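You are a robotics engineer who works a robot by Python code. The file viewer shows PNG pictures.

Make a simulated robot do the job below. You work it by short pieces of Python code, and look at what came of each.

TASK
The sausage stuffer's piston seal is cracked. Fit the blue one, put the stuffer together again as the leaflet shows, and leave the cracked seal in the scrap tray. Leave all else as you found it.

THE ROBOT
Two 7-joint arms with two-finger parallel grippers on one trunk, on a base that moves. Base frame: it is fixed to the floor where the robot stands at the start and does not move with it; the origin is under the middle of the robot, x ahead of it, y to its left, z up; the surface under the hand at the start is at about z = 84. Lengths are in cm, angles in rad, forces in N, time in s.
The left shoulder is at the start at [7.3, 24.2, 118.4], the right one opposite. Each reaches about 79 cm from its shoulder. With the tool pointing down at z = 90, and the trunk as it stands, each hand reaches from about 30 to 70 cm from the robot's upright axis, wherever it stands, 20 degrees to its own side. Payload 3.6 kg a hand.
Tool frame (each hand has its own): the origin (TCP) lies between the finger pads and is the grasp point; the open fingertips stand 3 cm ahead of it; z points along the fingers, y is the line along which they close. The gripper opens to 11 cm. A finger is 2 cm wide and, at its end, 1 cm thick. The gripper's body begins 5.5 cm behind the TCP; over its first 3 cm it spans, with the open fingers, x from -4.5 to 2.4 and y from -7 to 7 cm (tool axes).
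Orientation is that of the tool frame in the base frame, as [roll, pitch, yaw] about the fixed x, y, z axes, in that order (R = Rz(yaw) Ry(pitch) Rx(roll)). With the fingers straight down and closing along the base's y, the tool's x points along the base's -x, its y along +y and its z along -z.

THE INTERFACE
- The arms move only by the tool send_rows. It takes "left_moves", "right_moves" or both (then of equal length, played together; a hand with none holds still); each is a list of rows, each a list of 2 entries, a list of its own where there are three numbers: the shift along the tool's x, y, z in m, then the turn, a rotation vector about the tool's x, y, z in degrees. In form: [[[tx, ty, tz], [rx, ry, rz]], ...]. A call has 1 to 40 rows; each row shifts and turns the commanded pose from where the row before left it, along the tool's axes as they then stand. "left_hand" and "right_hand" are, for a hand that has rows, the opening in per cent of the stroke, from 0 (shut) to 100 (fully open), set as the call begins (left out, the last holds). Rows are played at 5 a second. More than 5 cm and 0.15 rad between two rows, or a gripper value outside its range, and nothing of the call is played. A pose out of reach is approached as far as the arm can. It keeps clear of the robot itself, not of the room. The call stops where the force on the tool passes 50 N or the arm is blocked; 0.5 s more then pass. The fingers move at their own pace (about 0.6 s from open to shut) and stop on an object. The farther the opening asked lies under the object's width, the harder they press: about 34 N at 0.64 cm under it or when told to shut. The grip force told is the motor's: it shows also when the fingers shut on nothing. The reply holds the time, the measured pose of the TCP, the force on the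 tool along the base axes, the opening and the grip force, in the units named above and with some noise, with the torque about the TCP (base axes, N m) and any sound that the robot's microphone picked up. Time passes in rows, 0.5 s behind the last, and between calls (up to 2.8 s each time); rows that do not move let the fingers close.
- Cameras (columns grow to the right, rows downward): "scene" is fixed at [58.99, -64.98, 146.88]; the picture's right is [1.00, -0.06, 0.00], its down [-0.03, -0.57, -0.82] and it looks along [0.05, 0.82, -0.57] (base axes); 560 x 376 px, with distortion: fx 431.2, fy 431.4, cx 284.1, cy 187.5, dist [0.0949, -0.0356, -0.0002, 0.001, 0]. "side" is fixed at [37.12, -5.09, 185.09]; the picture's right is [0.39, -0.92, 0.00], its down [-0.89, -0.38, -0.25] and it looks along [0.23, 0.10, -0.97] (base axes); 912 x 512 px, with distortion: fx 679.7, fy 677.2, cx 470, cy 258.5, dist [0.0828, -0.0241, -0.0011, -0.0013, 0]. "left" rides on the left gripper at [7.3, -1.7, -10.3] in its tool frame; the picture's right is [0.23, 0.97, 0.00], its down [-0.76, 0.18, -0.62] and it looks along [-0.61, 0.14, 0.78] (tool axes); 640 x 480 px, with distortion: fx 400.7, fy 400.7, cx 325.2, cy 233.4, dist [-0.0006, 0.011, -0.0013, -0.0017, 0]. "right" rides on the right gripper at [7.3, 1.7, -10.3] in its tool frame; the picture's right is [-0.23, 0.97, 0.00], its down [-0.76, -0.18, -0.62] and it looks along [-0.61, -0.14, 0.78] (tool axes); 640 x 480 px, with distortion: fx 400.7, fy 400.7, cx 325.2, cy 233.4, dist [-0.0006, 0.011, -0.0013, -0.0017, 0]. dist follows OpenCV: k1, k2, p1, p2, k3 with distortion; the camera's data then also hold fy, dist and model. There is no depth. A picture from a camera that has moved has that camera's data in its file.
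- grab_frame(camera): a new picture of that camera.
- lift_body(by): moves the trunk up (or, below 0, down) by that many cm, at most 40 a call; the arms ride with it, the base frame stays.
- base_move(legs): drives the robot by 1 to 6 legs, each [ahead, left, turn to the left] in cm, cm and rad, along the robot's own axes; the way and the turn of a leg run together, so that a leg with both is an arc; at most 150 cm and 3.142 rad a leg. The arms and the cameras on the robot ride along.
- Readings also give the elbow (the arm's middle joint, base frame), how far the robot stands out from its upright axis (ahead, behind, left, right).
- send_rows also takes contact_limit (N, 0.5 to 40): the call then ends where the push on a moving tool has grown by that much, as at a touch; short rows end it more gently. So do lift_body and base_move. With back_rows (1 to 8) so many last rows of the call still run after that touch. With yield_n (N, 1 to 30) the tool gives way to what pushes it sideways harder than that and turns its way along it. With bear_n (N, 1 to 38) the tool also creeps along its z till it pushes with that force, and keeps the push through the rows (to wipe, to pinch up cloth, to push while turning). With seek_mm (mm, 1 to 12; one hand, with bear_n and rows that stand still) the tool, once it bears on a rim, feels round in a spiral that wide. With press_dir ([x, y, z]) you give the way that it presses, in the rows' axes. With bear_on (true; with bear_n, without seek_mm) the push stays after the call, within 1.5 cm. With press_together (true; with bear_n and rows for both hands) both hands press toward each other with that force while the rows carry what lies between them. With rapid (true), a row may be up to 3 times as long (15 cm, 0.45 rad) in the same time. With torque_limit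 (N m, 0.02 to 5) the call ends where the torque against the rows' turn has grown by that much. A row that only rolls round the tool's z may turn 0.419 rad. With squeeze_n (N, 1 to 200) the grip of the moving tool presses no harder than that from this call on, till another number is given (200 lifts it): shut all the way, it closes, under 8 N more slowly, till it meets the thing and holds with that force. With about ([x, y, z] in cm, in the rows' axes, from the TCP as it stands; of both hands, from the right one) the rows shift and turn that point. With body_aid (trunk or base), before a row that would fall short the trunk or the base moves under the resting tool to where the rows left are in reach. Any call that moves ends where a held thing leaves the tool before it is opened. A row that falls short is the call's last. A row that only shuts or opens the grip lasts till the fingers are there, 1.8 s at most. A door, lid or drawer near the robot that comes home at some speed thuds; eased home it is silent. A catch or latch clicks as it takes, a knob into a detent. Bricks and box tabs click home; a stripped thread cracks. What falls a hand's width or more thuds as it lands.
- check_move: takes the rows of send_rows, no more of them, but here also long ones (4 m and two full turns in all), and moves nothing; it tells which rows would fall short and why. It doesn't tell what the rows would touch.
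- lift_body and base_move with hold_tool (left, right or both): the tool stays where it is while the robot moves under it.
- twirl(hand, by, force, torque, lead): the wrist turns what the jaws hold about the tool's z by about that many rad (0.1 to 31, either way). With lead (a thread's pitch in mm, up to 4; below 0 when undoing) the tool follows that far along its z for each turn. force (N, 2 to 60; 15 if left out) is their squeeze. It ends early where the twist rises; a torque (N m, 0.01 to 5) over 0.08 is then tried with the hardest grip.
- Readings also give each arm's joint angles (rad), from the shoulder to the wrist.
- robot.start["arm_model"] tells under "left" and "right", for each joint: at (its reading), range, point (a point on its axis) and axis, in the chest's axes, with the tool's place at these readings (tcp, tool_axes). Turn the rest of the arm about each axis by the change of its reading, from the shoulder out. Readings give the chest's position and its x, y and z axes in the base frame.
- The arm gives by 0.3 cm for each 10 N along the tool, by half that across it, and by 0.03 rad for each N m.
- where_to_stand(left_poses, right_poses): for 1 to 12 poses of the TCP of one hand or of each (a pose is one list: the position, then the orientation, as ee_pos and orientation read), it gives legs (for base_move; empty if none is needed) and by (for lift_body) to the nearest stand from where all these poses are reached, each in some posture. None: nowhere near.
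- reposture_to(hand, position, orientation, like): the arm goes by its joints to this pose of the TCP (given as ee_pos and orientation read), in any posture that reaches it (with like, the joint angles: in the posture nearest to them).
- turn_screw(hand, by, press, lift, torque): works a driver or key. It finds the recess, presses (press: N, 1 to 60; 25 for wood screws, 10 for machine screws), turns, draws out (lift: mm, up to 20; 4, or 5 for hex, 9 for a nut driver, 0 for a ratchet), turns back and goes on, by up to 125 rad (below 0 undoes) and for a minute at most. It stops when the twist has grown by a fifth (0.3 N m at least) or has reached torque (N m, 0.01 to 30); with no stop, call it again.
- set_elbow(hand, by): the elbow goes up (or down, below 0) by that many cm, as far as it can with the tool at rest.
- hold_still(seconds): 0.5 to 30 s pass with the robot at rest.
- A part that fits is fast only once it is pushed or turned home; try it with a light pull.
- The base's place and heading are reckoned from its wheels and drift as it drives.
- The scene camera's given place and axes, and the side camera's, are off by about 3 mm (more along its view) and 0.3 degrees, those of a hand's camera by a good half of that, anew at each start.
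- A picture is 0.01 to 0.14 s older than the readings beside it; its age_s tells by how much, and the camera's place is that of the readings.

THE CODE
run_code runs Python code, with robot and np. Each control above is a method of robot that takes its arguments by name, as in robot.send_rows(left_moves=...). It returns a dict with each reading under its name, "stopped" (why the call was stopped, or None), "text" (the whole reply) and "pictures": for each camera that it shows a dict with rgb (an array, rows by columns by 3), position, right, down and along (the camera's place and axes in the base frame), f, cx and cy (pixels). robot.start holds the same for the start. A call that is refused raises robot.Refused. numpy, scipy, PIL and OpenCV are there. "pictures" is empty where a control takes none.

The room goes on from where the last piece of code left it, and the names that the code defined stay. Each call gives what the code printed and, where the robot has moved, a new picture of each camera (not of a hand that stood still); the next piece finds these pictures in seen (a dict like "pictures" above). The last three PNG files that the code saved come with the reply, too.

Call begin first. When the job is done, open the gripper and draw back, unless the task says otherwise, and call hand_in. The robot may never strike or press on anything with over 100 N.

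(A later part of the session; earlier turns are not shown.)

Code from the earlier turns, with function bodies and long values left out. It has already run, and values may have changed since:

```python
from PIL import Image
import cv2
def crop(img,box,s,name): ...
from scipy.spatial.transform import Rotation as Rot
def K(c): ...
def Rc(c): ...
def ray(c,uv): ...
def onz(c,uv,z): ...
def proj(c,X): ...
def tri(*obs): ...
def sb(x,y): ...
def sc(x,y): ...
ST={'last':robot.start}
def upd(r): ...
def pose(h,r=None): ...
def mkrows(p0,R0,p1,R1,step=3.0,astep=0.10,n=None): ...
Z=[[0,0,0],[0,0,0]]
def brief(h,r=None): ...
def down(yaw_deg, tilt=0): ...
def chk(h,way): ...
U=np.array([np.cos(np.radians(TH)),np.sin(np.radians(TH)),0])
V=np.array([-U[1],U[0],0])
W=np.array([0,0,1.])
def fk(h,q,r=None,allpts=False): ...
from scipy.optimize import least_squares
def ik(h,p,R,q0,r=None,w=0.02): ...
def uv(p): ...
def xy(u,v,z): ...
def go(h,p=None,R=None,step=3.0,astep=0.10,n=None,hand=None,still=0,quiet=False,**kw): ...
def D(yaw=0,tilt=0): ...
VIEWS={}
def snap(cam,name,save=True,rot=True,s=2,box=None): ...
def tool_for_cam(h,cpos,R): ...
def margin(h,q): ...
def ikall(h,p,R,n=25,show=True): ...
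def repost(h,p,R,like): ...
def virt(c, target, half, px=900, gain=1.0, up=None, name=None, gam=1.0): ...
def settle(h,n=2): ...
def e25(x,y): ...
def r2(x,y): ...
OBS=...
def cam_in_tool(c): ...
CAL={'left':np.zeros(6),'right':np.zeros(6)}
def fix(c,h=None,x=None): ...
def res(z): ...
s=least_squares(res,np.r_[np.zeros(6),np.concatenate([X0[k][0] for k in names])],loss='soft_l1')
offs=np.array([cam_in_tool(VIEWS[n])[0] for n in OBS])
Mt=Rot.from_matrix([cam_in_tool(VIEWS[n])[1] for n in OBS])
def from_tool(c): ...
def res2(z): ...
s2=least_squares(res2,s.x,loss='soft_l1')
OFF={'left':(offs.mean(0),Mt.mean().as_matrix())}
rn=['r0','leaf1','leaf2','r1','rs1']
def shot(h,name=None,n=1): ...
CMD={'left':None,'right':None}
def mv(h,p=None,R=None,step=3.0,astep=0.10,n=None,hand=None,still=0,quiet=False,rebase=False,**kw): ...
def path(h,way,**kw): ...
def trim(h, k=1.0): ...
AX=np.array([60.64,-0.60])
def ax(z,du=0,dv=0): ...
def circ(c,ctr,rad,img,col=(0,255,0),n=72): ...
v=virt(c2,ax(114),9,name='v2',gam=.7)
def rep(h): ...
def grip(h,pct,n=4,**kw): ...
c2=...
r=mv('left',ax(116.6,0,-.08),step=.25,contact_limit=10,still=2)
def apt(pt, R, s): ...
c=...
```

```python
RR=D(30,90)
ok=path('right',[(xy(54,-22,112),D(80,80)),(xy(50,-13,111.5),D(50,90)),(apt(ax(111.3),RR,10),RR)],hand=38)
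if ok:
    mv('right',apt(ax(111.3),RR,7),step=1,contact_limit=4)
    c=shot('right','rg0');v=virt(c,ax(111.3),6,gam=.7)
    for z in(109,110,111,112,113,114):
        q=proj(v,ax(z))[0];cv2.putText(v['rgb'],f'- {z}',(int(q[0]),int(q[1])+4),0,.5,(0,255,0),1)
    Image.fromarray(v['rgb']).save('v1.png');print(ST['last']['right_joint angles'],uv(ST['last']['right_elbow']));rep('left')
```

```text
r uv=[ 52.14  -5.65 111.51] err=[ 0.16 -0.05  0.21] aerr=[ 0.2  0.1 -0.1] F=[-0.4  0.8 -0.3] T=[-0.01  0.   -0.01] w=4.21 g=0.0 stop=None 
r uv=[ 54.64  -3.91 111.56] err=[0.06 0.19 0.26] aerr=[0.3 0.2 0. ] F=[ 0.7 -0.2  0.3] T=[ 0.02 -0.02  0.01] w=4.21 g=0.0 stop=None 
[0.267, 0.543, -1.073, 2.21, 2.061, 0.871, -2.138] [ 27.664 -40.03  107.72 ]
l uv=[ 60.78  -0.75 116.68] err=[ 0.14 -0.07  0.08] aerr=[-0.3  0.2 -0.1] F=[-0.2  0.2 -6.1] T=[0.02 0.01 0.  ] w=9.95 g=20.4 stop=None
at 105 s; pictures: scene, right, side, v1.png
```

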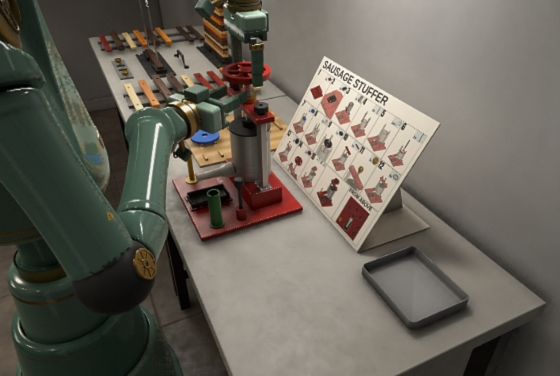

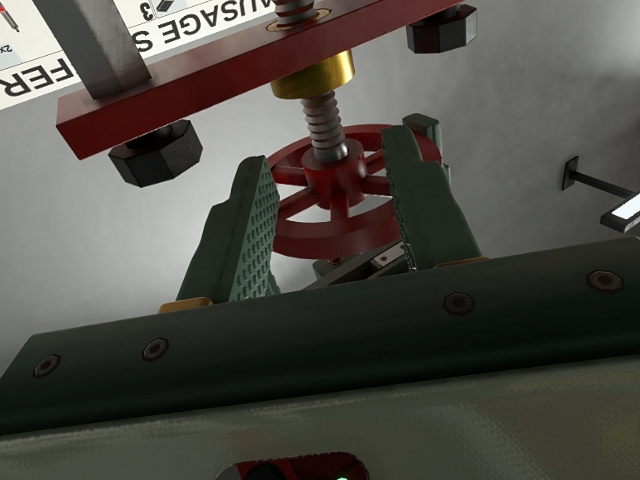

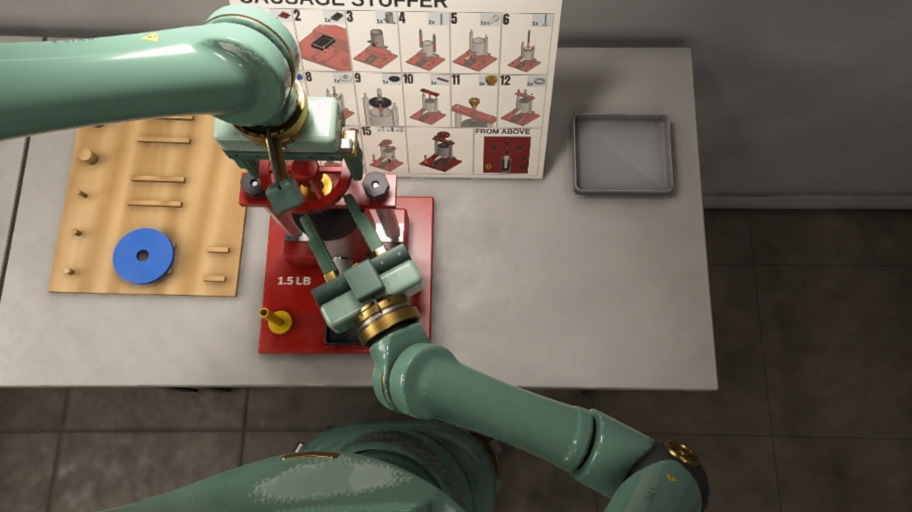

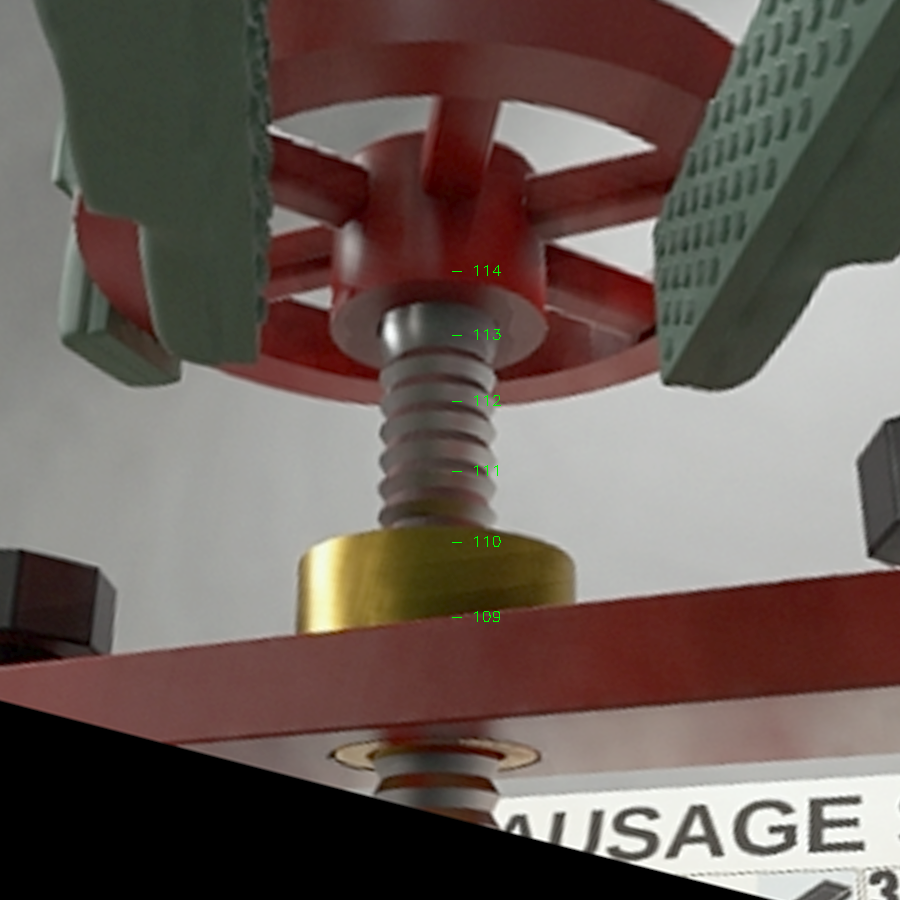

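```python
lat=RR.apply([0,1,0]);print(uv(lat))
r=mv('right',apt(ax(111.1),RR,1.7)-0.05*lat,step=1,contact_limit=3)
if not r['stopped']:
    grip('right',0,n=7,squeeze_n=15);rep('left')
    c=shot('right');v=virt(c,ax(112),5,gam=.7,px=700,name='v1')
```

```text
[-0.5    0.866  0.   ]
r uv=[ 59.23  -1.34 111.39] err=[0.03 0.15 0.29] aerr=[ 0.2  0.1 -0.2] F=[ 0.2 -0.3  0.1] T=[ 0.   -0.02 -0.01] w=4.21 g=0.1 stop=None 
r uv=[ 59.21  -1.44 111.52] err=[0.01 0.05 0.42] aerr=[ 0.2 -0.  -0.1] F=[ 1.3 -2.5  2.2] T=[ 0.    0.01 -0.02] w=1.59 g=12.9 stop=None 
l uv=[ 60.75  -0.72 116.68] err=[ 0.11 -0.04  0.08] aerr=[-0.3  0.2 -0.1] F=[-1.4  2.2 -5.2] T=[ 0.07  0.04 -0.01] w=9.95 g=20.4 stop=None
at 111 s; pictures: scene, right, side, v1.png
```

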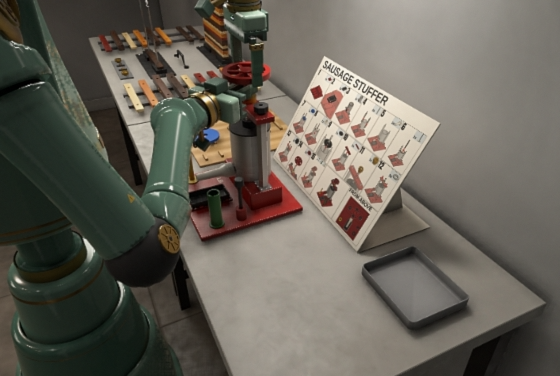

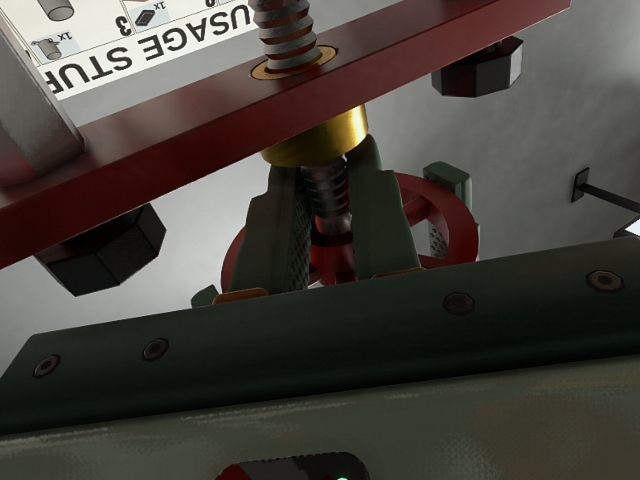

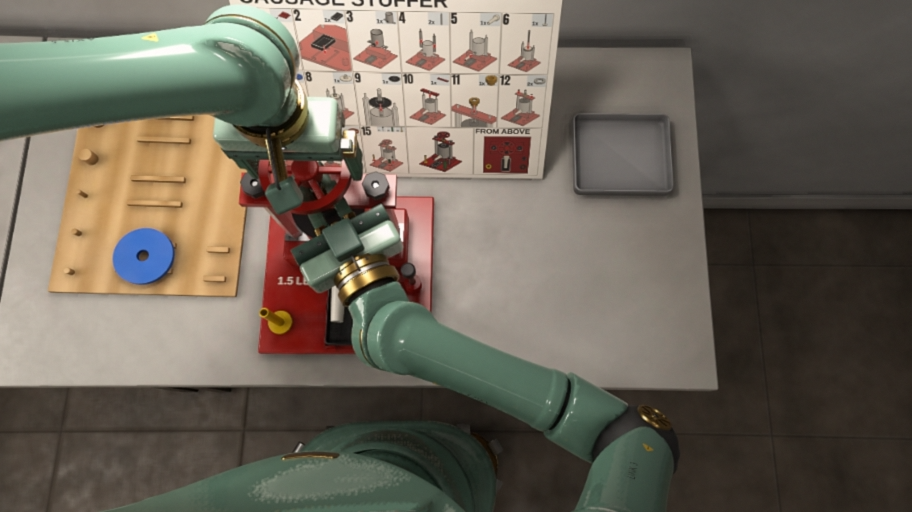

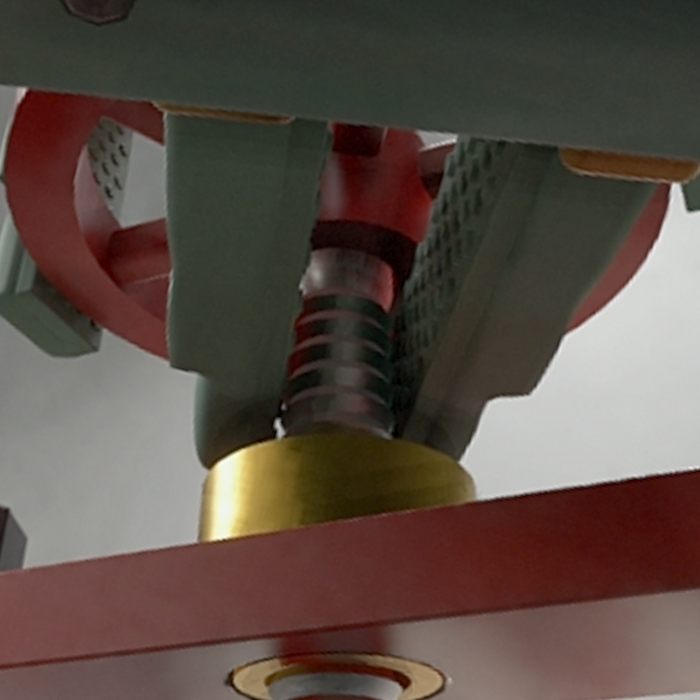

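```python
mv('right',CMD['right'][0]-0.05*lat-[0,0,.08],n=1,still=4,hand=0,squeeze_n=200)
grip('left',0,n=4,squeeze_n=200)
for k in range(8):
    p=CMD['left'][0]+[0,0,.15]
    r=mv('left',p,n=1,still=2,contact_limit=14);rep('right')
    if r['stopped'] or r['left_contact_force'][2]<-20: break
c=shot('right');v=virt(c,ax(112),5,gam=.7,px=700,name='v1')
```

```text
r uv=[ 59.2   -1.44 111.52] err=[-0.02  0.1   0.5 ] aerr=[ 0.1 -0.  -0.3] F=[ 0.6 -2.2  2.6] T=[-0.04 -0.02 -0.03] w=1.52 g=33.8 stop=None 
l uv=[ 60.76  -0.74 116.68] err=[ 0.12 -0.06  0.08] aerr=[-0.2  0.3 -0.1] F=[-2.3  3.1 -5.4] T=[ 0.07  0.01 -0.02] w=9.95 g=33.6 stop=None 
l uv=[ 60.74  -0.53 117.03] err=[0.1  0.15 0.28] aerr=[-0.4  0.1 -0.2] F=[-0.5  0.1 -1.4] T=[-0.   -0.03  0.01] w=9.95 g=33.2 stop=None ['heard: pop']
r uv=[ 59.17  -1.42 111.52] err=[-0.05  0.12  0.5 ] aerr=[ 0.1 -0.1 -0.1] F=[-0.1  1.1  4.8] T=[0.02 0.06 0.  ] w=1.52 g=34.4 stop=None ['heard: pop']
l uv=[ 60.84  -0.58 117.14] err=[0.2  0.1  0.24] aerr=[-0.3  0.2 -0.1] F=[-0.5 -0.3 -1.2] T=[0.03 0.01 0.02] w=9.95 g=33.6 stop=None 
r uv=[ 59.19  -1.4  111.52] err=[-0.03  0.13  0.5 ] aerr=[ 0.1 -0.1 -0.1] F=[-0.   1.5  4.2] T=[ 0.04 -0.02  0.01] w=1.52 g=34.0 stop=None 
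l uv=[ 60.62  -0.62 117.21] err=[-0.02  0.06  0.16] aerr=[-0.3  0.2 -0.1] F=[0.  1.3 0. ] T=[-0.01 -0.02  0.01] w=9.95 g=32.9 stop=None 
r uv=[ 59.19  -1.42 111.52] err=[-0.02  0.12  0.5 ] aerr=[ 0.2 -0.2 -0.2] F=[-0.1  0.7  3.2] T=[ 0.05 -0.02  0.01] w=1.52 g=33.6 stop=None 
l uv=[ 60.58  -0.73 117.33] err=[-0.06 -0.05  0.13] aerr=[-0.3  0.1 -0.1] F=[ 0.5  1.  -2.1] T=[ 0.06 -0.05 -0.03] w=9.95 g=33.3 stop=None 
r uv=[ 59.19  -1.42 111.52] err=[-0.03  0.11  0.5 ] aerr=[ 0.1 -0.1 -0.1] F=[0.4 0.7 4.4] T=[ 0.01 -0.03  0.02] w=1.52 g=33.9 stop=None 
l uv=[ 60.82  -0.64 117.42] err=[0.18 0.04 0.07] aerr=[-0.3  0.2 -0.1] F=[ 1.  -0.1 -1.5] T=[-0.01  0.02  0.01] w=9.95 g=33.1 stop=None 
r uv=[ 59.19  -1.41 111.52] err=[-0.03  0.12  0.5 ] aerr=[ 0.1 -0.1 -0. ] F=[-0.4  1.7  4.4] T=[ 0.02 -0.01  0.02] w=1.52 g=34.6 stop=None 
l uv=[ 60.8   -0.62 117.62] err=[0.16 0.06 0.12] aerr=[-0.3  0.2 -0.1] F=[ 0.4  0.1 -2.5] T=[-0.03 -0.02  0.  ] w=9.95 g=33.8 stop=None 
r uv=[ 59.19  -1.41 111.52] err=[-0.03  0.12  0.5 ] aerr=[ 0.1 -0.1  0.1] F=[0.3 1.7 4.3] T=[ 0.01 -0.04  0.02] w=1.52 g=33.9 stop=None 
l uv=[ 60.85  -0.56 117.68] err=[0.21 0.12 0.03] aerr=[-0.3  0.2 -0.1] F=[-1.2  0.4 -1.9] T=[0.01 0.03 0.01] w=9.95 g=33.6 stop=None 
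r uv=[ 59.19  -1.42 111.52] err=[-0.02  0.12  0.5 ] aerr=[ 0.1 -0.1 -0.1] F=[0.7 1.7 3.7] T=[-0.03  0.   -0.01] w=1.52 g=34.3 stop=None 
l uv=[ 60.74  -0.67 117.78] err=[ 0.1   0.01 -0.02] aerr=[-0.3  0.2 -0.1] F=[-0.9  1.5 -2.9] T=[0.02 0.   0.02] w=9.95 g=33.7 stop=None 
r uv=[ 59.2   -1.43 111.52] err=[-0.02  0.11  0.5 ] aerr=[ 0.2 -0.1 -0.2] F=[-0.1  0.5  4.3] T=[ 0.04 -0.02  0.03] w=1.52 g=33.7 stop=None
at 120 s; pictures: scene, right, left, side, v1.png
```

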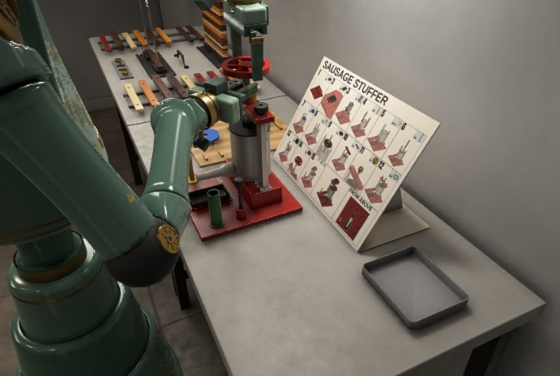

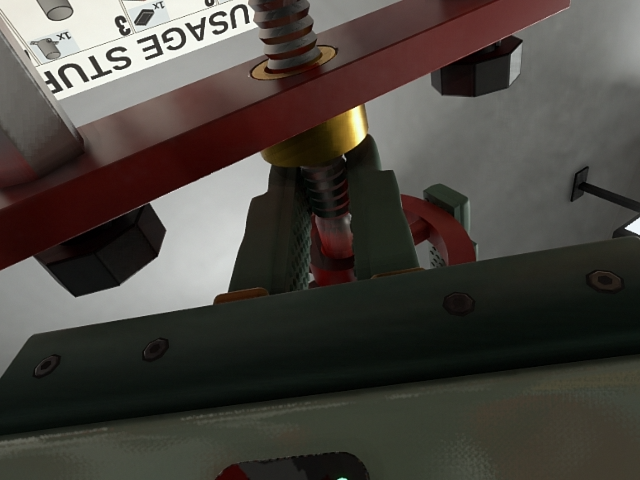

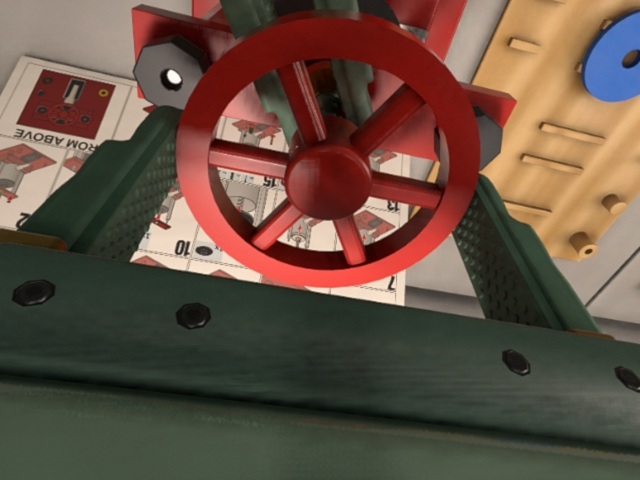

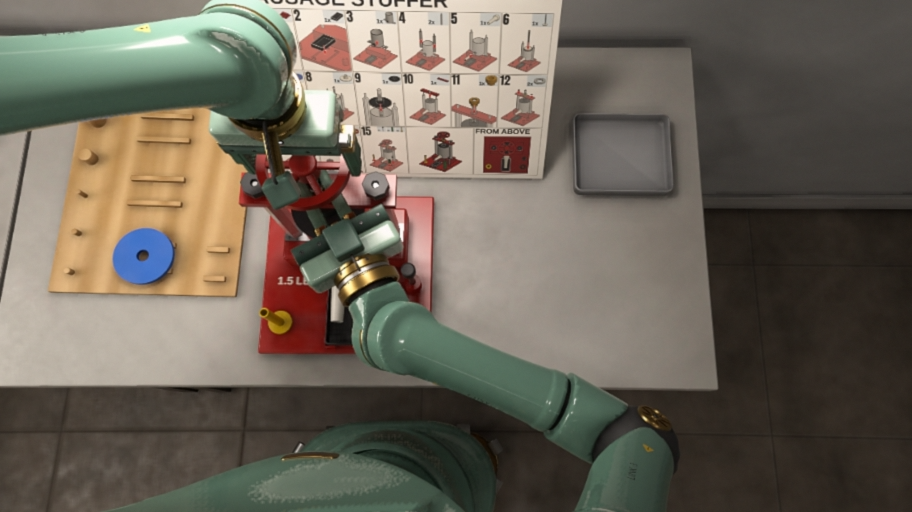

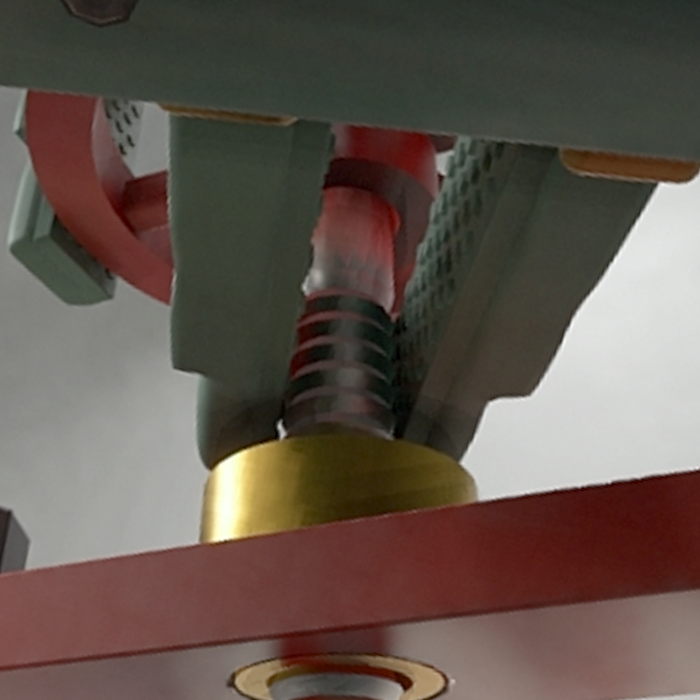

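```python
LOG={'wheel_seat':(60.75,-0.65,116.68)}
r=mv('left',CMD['left'][0]+[0,0,2],step=.5,contact_limit=6)
if not r['stopped']:
    mv('left',CMD['left'][0]+[0,0,3],step=1.5)
    grip('right',40,n=3)
    mv('right',apt(ax(111.3),RR,9),step=2)
    c=shot('right');v=virt(c,ax(115),7,gam=.7,px=800,name='v1')
    c=shot('left','wheel_held')
```

```text
l uv=[ 60.88  -0.46 120.08] err=[0.24 0.22 0.28] aerr=[-0.3  0.2 -0.1] F=[ 0.7 -0.5 -2.1] T=[ 0.    0.03 -0.02] w=9.95 g=33.1 stop=None 
l uv=[ 60.77  -0.41 123.09] err=[0.13 0.27 0.29] aerr=[-0.3  0.1  0.1] F=[ 0.1 -0.7 -1.9] T=[ 0.01  0.01 -0.03] w=9.95 g=33.3 stop=None 
r uv=[ 59.09  -1.35 111.31] err=[-0.13  0.19  0.29] aerr=[ 0.  -0.  -0.1] F=[ 0.3 -0.4 -0.1] T=[-0.01  0.    0.  ] w=4.41 g=0.0 stop=None 
r uv=[ 52.82  -5.1  111.61] err=[-0.03 -0.    0.31] aerr=[ 0.1 -0.1 -0.1] F=[-0.3 -0.5  0.2] T=[ 0.02 -0.03  0.02] w=4.41 g=0.0 stop=None
at 126 s; pictures: scene, right, left, side, v1.png
```

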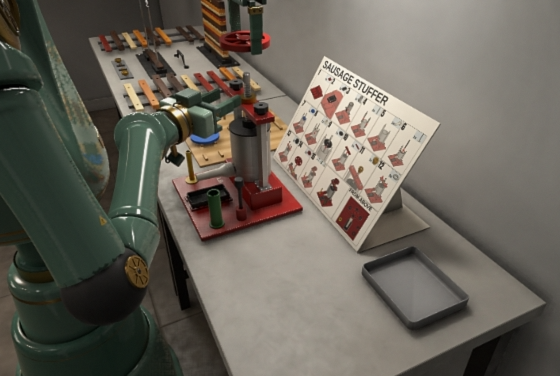

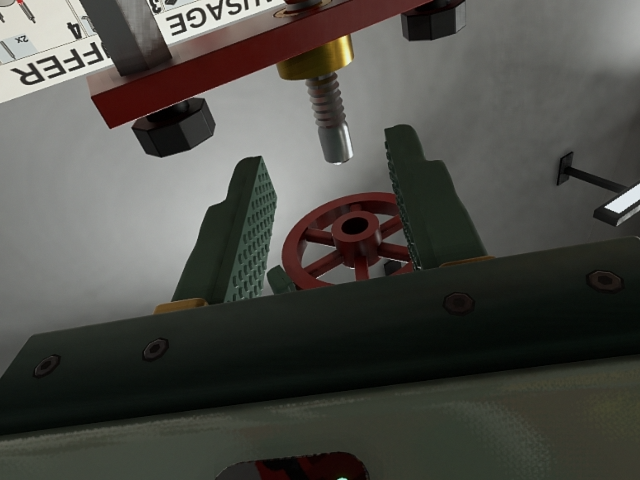

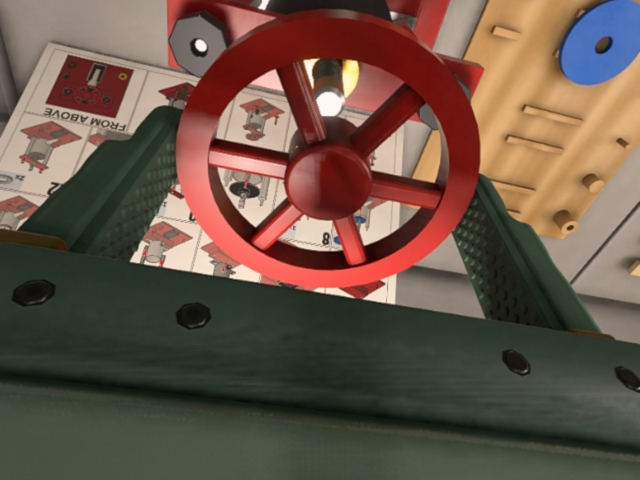

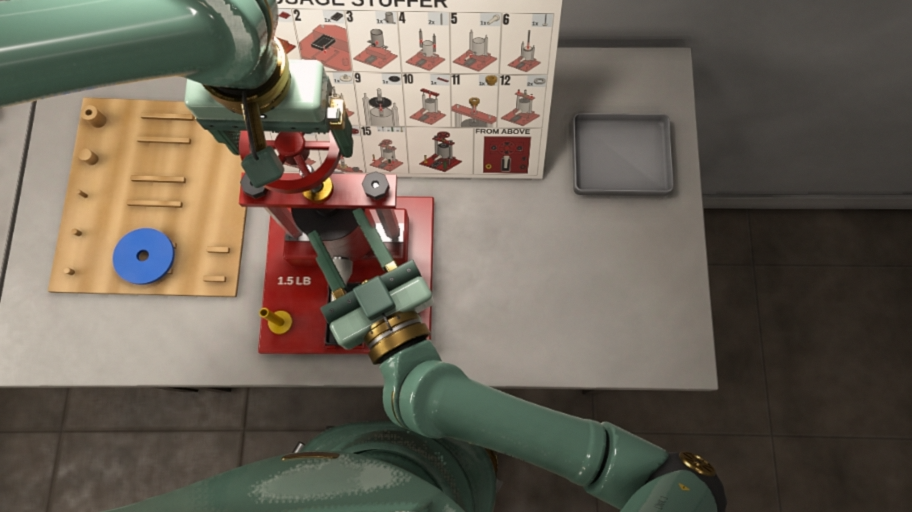

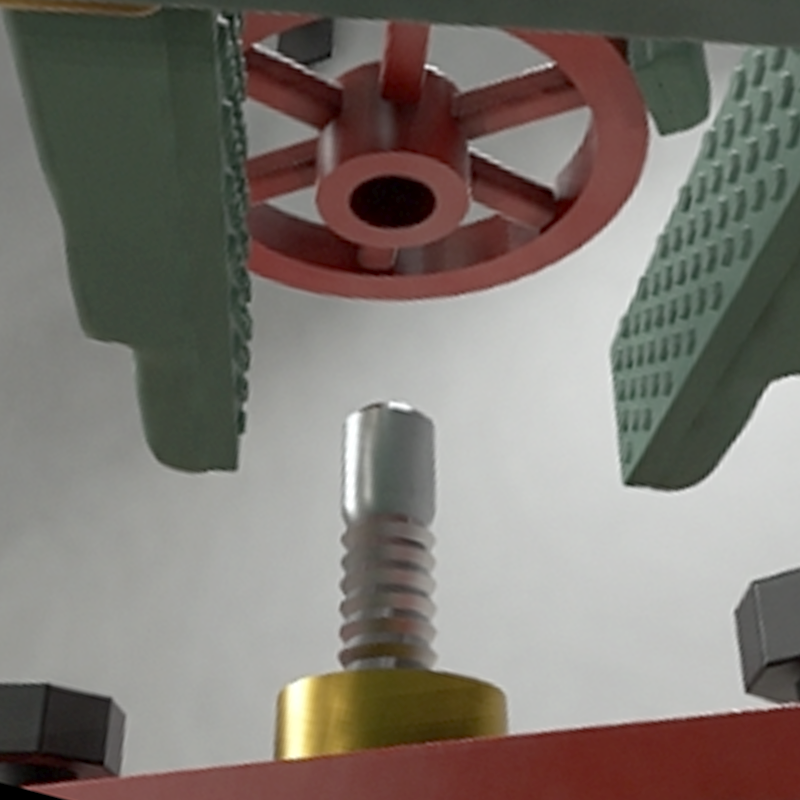

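```python
path('right',[(xy(50,-13,111.5),D(50,90)),(xy(54,-23,113),D(80,70)),(xy(58.7,-24,114),D(90,55))],hand=100)
ok=path('left',[(xy(55,30,123),D(0)),(xy(45.7,40,105),D(0)),(xy(45.7,40,91),D(0))])
print(ST['last']['left_joint angles'],uv(ST['last']['left_elbow']),ST['last']['chest position'])
if ok:
    r=mv('left',xy(45.7,40,87),step=.25,contact_limit=3)
```

```text
r uv=[ 58.75 -23.96 114.17] err=[0.05 0.04 0.17] aerr=[ 0.3 -0.  -0.2] F=[-0.4  1.3  0.2] T=[-0.01 -0.03 -0.01] w=11.0 g=0.0 stop=None 
l uv=[45.67 39.96 90.75] err=[-0.03 -0.04 -0.25] aerr=[-0.3  0.1 -0.1] F=[-0.8 -0.3 -0.9] T=[-0.01  0.03  0.01] w=9.95 g=33.2 stop=None 
[1.363, 1.272, -2.135, 1.843, 1.473, -0.97, 0.958] [ 28.315  51.534 129.88 ] [16.44, 4.56, 134.48]
l uv=[45.88 39.9  87.62] err=[ 0.18 -0.1   0.62] aerr=[-0.3  0.2 -0.1] F=[-0.  -0.1 -1.6] T=[-0.02  0.02 -0.03] w=9.95 g=33.7 stop=stopped in row 15 (left hand): the force on the tool changed by as much as was asked; the commanded pose now lies on the row's line, as far along as the tool got ["stopped in row 15 (left hand): the force on the tool changed by as much as was asked; the commanded pose now lies on the row's line, as far along as the tool got"]
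at 141 s; pictures: scene, right, left, side
```

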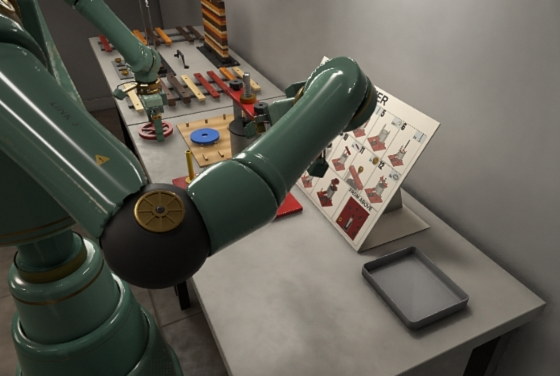

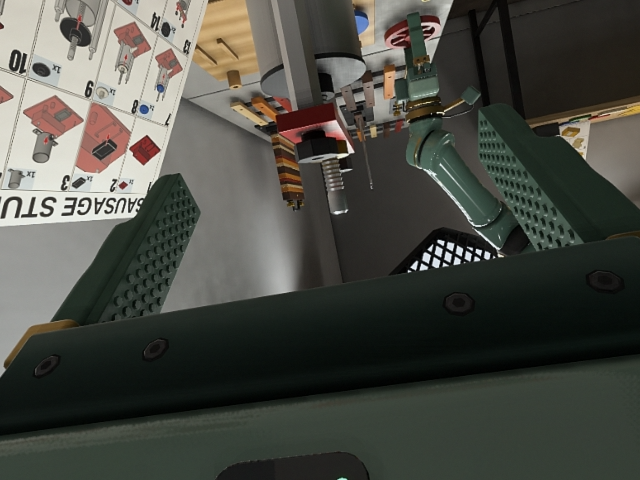

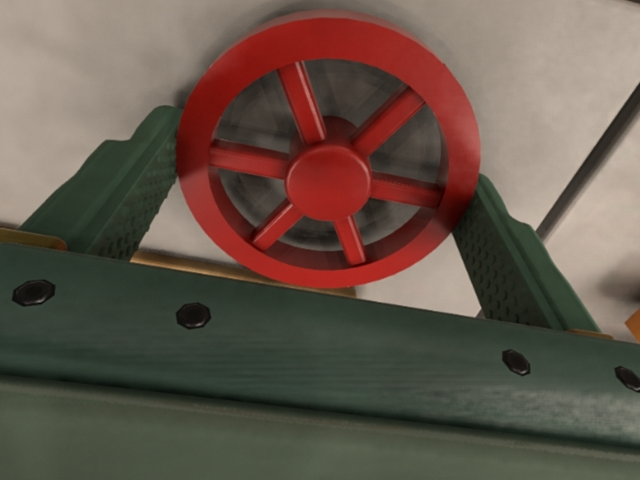

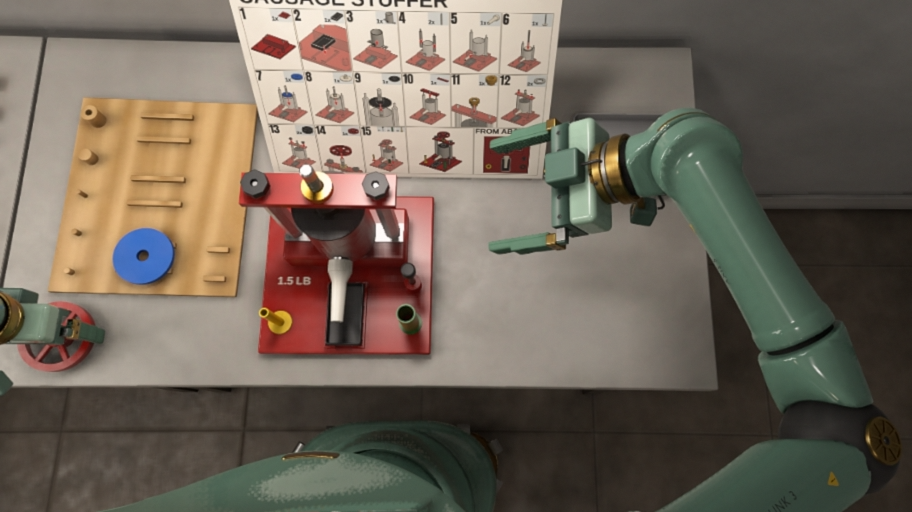

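```python
def mv(h,p=None,R=None,step=3.0,astep=0.10,n=None,hand=None,still=0,quiet=False,rebase=False,**kw):
    if CMD[h] is None or rebase: CMD[h]=pose(h)
    p0,R0=CMD[h]
    if p is None:p=p0
    if R is None:R=R0
    p=np.array(p,float);rows=mkrows(p0,R0,p,R,step,astep,n)+[Z]*still
    while rows:
        a={h+'_moves':rows[:40]};rows=rows[40:]
        if hand is not None:a[h+'_hand']=hand
        r=upd(robot.send_rows(**a,**kw))
        if r['stopped']:break
    CMD[h]=(p,R)
    if r['stopped']:
        d=p-p0
        if "row's line" in r['stopped'] and np.linalg.norm(d)>.01:
            t=(pose(h)[0]-p0)@d/(d@d);CMD[h]=(p0+t*d,R0*Rot.from_rotvec((R0.inv()*R).as_rotvec()*min(1,max(0,t))))
        else: CMD[h]=None
    if not quiet or r['stopped']: rep(h)
    if any(k in kw for k in('bear_n','yield_n','seek_mm')): CMD[h]=None
    return r
def rep(h):
    r=ST['last'];p,R=pose(h);F=np.array(r[h+'_contact_force']);T=np.array(r[h+'_wrist_torque'])
    e='' if CMD[h] is None else f" err={uv(p-CMD[h][0]).round(2)} aerr={np.degrees(uv((R*CMD[h][1].inv()).as_rotvec())).round(1)}"
    ex=[l for l in r['text'].split('\n') if not l.startswith(('left_','right_','t:','trunk','robot x','stands','chest','at ')) and 'joints allow' not in l and l!=r['stopped']]
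    st=r['stopped'];st='' if not st else ' TOUCH' if 'as much as was asked' in st and "row's line" in st else ' STOP '+st
    print(f"{h[0]} uv={uv(p).round(2)}{e} F={uv(F).round(1)} T={uv(T).round(2)} w={r[h+'_gripper_width']} g={r[h+'_finger_force']}{st} {ex if ex else ''}")
CMD['left']=(xy(45.7,40,87.62),D(0))
mv('left',xy(45.7,40,87.55),n=1,still=2)
LOG['wheel_park']=(uv(CMD['left'][0]),uv(pose('left')[0]))
grip('left',100,n=4)
mv('left',xy(45.7,40,94),step=2)
shot('left','wheel_parked')
path('left',[(xy(50,32,112),D(0)),(xy(55,20,122),D(0)),(ax(119,0,6.9),D(0))],hand=100)
shot('left','k1')
path('left',[(ax(119,0,-6.9),D(0))]);shot('left','k2')
path('left',[(ax(120,0,4),D(-90))]);shot('left','k3')
for n in('k1','k2','k3'): Image.fromarray(VIEWS[n]['rgb'][:300]).resize((1600,750),Image.LANCZOS).save(n+'.png')
```

```text
l uv=[45.9  39.91 87.62] err=[ 0.2  -0.09  0.07] aerr=[-0.3  0.2 -0.1] F=[ 0.9  0.3 -1.7] T=[ 0.01 -0.02 -0.03] w=9.95 g=33.3 
l uv=[45.89 39.93 87.57] err=[ 0.19 -0.07  0.02] aerr=[-0.5 -0.2 -0.1] F=[-0.1 -0.2  0.3] T=[ 0.    0.01 -0.01] w=11.02 g=0.0 
l uv=[45.96 39.73 94.2 ] err=[ 0.26 -0.27  0.2 ] aerr=[-0.5 -0.2 -0.1] F=[ 0.4 -0.2 -0.5] T=[ 0.01  0.01 -0.03] w=11.02 g=0.1 
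l uv=[ 61.08   6.4  119.17] err=[0.44 0.1  0.17] aerr=[-0.   0.3 -0.1] F=[-0.3 -0.3 -0.3] T=[ 0.    0.   -0.01] w=11.02 g=0.1 
l uv=[ 60.69  -7.39 119.21] err=[0.05 0.11 0.21] aerr=[-0.1  0.2  0.1] F=[ 0.5 -0.   0. ] T=[-0.03  0.01  0.03] w=11.02 g=0.0 
l uv=[ 60.73   3.46 120.14] err=[0.09 0.06 0.14] aerr=[-0.2 -0.1 -0.2] F=[-0.  -0.3 -0.2] T=[ 0.04 -0.04  0.  ] w=11.02 g=0.1
at 156 s; pictures: scene, left, side, k1.png, k2.png, k3.png
```

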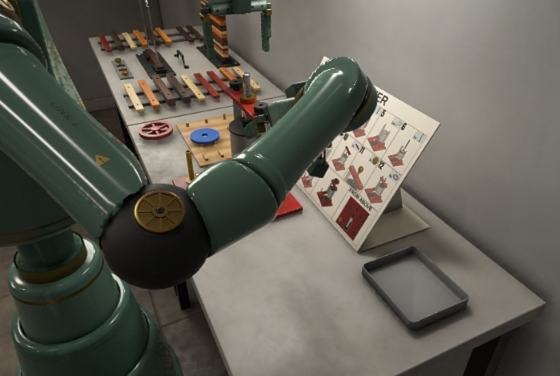

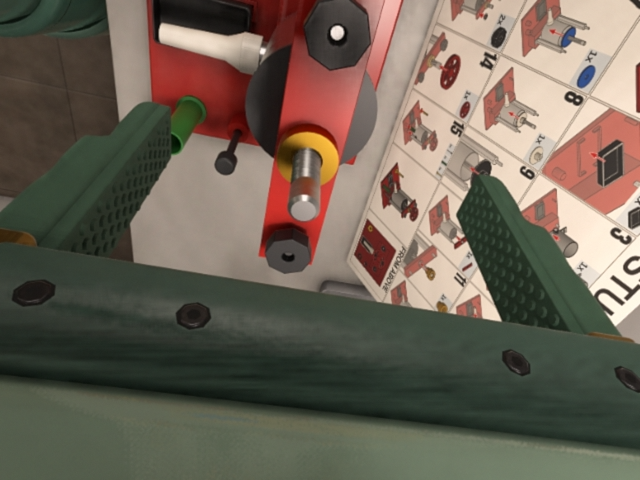

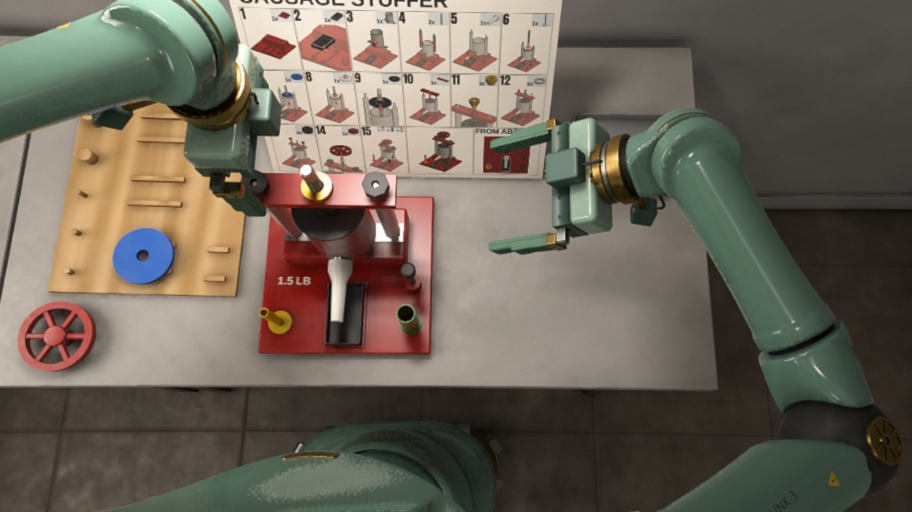

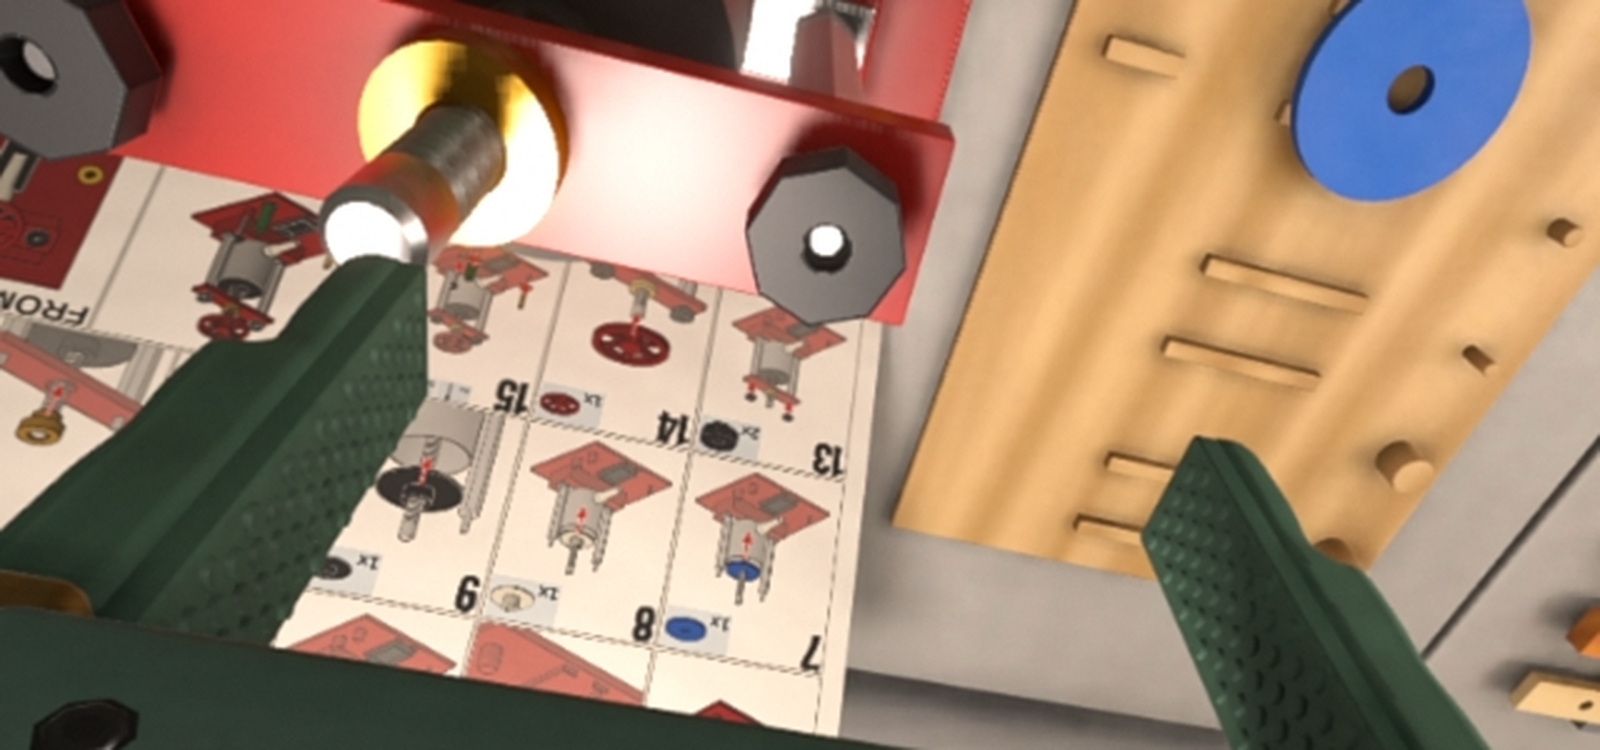

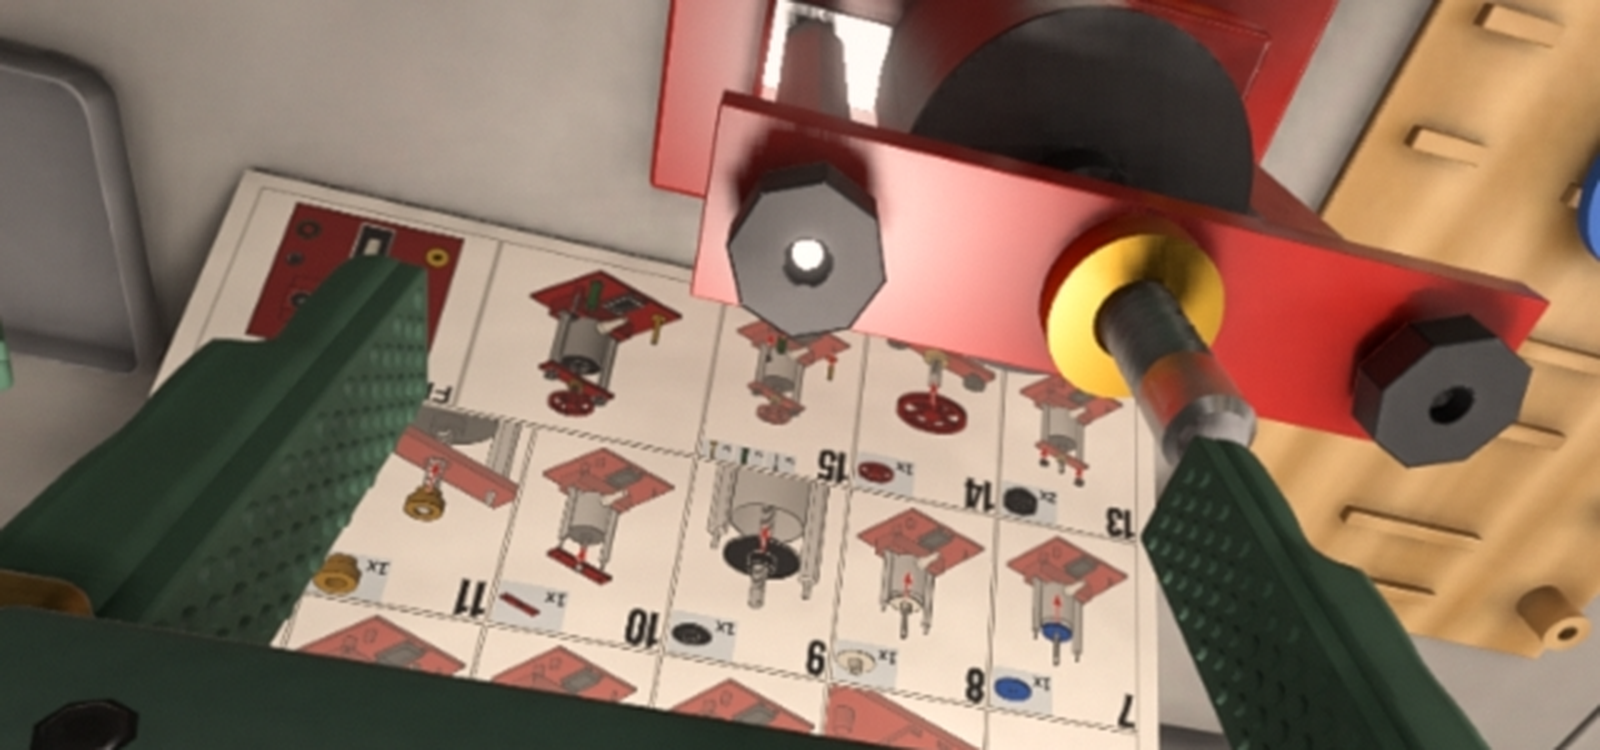

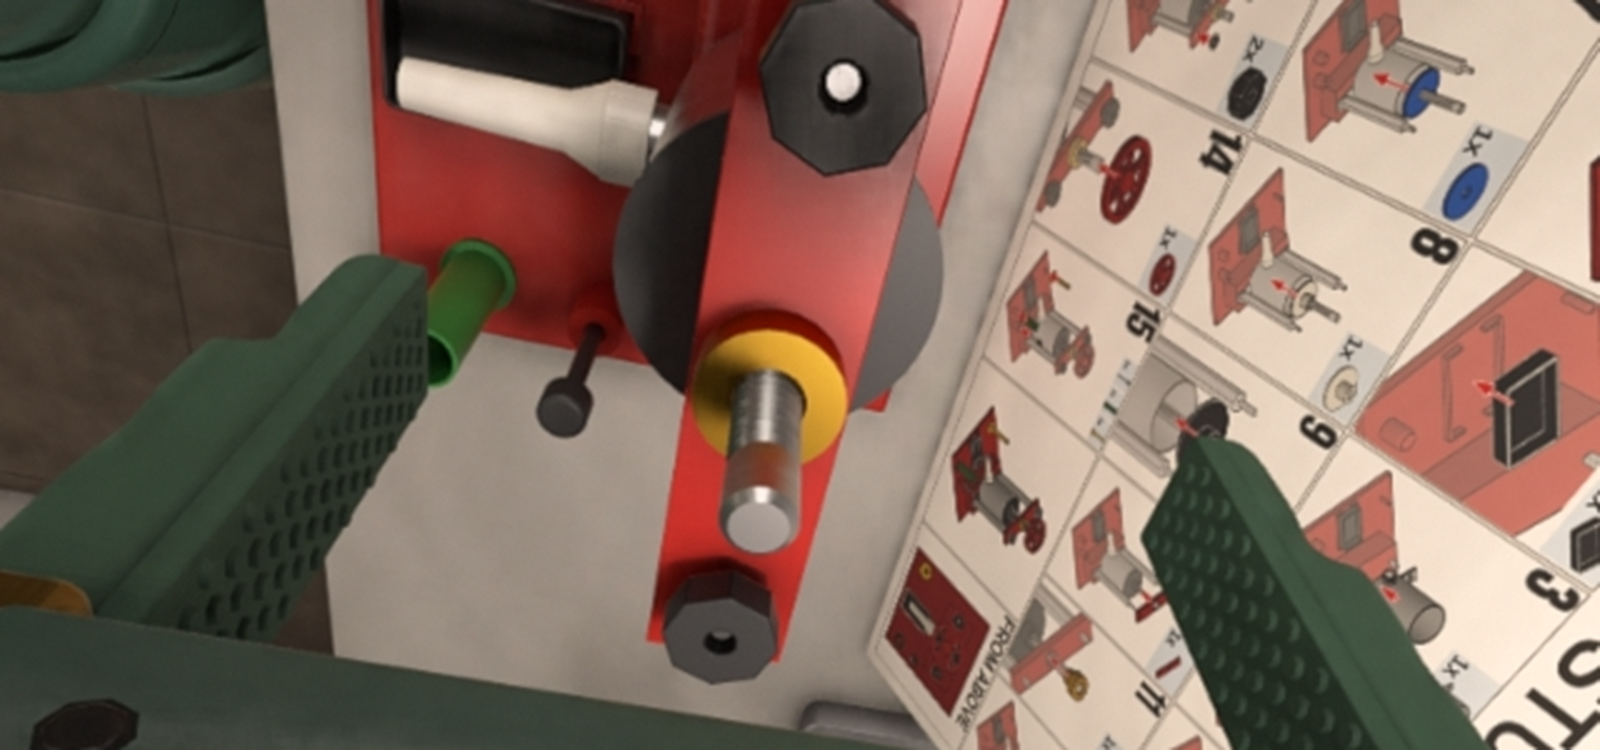

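```python
OBS['k1']={k:e25(*v) for k,v in dict(kL=(828,249),kR=(26,66),bFL=(952,139),bBL=(902,325),boardBR=(893,524),blue=(1411,89),rod=(365,237)).items()}
OBS['k2']={k:e25(*v) for k,v in dict(kR=(808,261),kL=(1451,405),bFR=(722,106),bBR=(692,295),bFL=(1549,303),leafBR=(246,169),sock=(1568,633)).items()}
OBS['k3']={k:e25(*v) for k,v in dict(kL=(845,86),kR=(720,642),rod=(758,526),bFR=(646,639),bBR=(779,661),leafBR=(868,653)).items()}
def rawcam(n):
    c=VIEWS[n]
    if 'raw' in c: return c['raw']
    a=from_tool(c);d=dict(c);d['position']=(a['position']+c['position'])/2;return d
RAW={n:rawcam(n) for n in OBS}
names=sorted(k for k in {k for o in OBS.values() for k in o} if sum(k in o for o in OBS.values())>1);vn=list(OBS)
X0=np.concatenate([tri(*[(RAW[n],o[k]) for n,o in OBS.items() if k in o])[0] for k in names]);NP=len(X0)
def res3(z):
    out=[]
    for j,(n,o) in enumerate(OBS.items()):
        e=z[6+NP+6*j:12+NP+6*j];c=fix(RAW[n],'left',z[:6]+e)
        for k,q in o.items():
            if k in names: i=names.index(k);out+=list((proj(c,z[6+3*i:9+3*i])[0]-q)/(1.0 if k in('leafBR','boardBR') else .5))
        out+=list(e[:3]/(.1 if n[0]=='l' else .045))+list(e[3:]/.001)
    return np.r_[out,z[:3]/.2,z[3:6]/.003]
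s3=least_squares(res3,np.r_[CAL['left'],X0,np.zeros(6*len(vn))],loss='soft_l1')
print(s3.cost,s3.x[:3],s3.x[3:6]*1000,np.sqrt(np.diag(np.linalg.inv(s3.jac.T@s3.jac)))[:6]*[1,1,1,1e3,1e3,1e3]);print('tool frame',OFF['left'][1].T@s3.x[:3])
for i,k in enumerate(names): print(k,uv(s3.x[6+3*i:9+3*i]))
```

```text
15.707233597167034 [-0.083  0.013  0.088] [ 0.964  0.558 -1.187] [0.048 0.139 0.165 2.087 1.914 2.161]
tool frame [-0.082 -0.066  0.061]
bBL [ 62.671   8.663 108.14 ]
bBR [ 62.682  -9.778 108.404]
bFL [ 58.635   8.536 108.35 ]
bFR [ 58.732  -9.779 108.395]
blue [57.727 29.247 86.766]
boardBR [83.436 15.712 84.812]
hub [ 60.653  -0.595 115.363]
kL [ 60.619   6.429 110.314]
kR [ 60.703  -7.639 110.294]
leafBR [ 71.836 -30.04   84.491]
rod [ 60.55   -0.676 114.474]
sock [79.938 39.663 87.583]
at 156 s; pictures: none, as the robot has not moved
```

```python
CAL['left']=s3.x[:6].copy()
AX=np.array([60.66,-0.60]);KL=np.array([60.62,6.41]);KR=np.array([60.70,-7.61])
def cam(n):
    c=VIEWS[n] if isinstance(n,str) else n
    return fix(c['raw']) if 'raw' in c else fix(rawcam(n),'left')
def ortho(c,u0,v0,z,half,px=600,gam=1.0,grid=1.0):
    s=2*half/px;X,Y=np.meshgrid(np.arange(px)-px/2,np.arange(px)-px/2)
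    Pw=(u0-Y*s)[...,None]*U+(v0-X*s)[...,None]*V+z*W
    m=proj(c,Pw.reshape(-1,3)).reshape(px,px,2).astype(np.float32)
    img=cv2.remap(c['rgb'],m[...,0],m[...,1],cv2.INTER_CUBIC);img=((img/255.)**gam*255).astype(np.uint8)
    if grid:
        k=int(half/grid)
        for i in range(-k,k+1):
            for j in range(-k,k+1):
                cv2.drawMarker(img,(int(round(px/2+i*grid/s)),int(round(px/2+j*grid/s))),(0,255,255) if i or j else (0,255,0),cv2.MARKER_CROSS,5 if i or j else 15,1)
    return img
def save(name,*imgs): Image.fromarray(np.hstack(imgs)).save(name+'.png')
save('v1',ortho(cam('k1'),*KL,110.3,2.5,500,.7),ortho(cam('k2'),*KR,110.3,2.5,500,.7))
```

```text
at 156 s; pictures: v1.png
```

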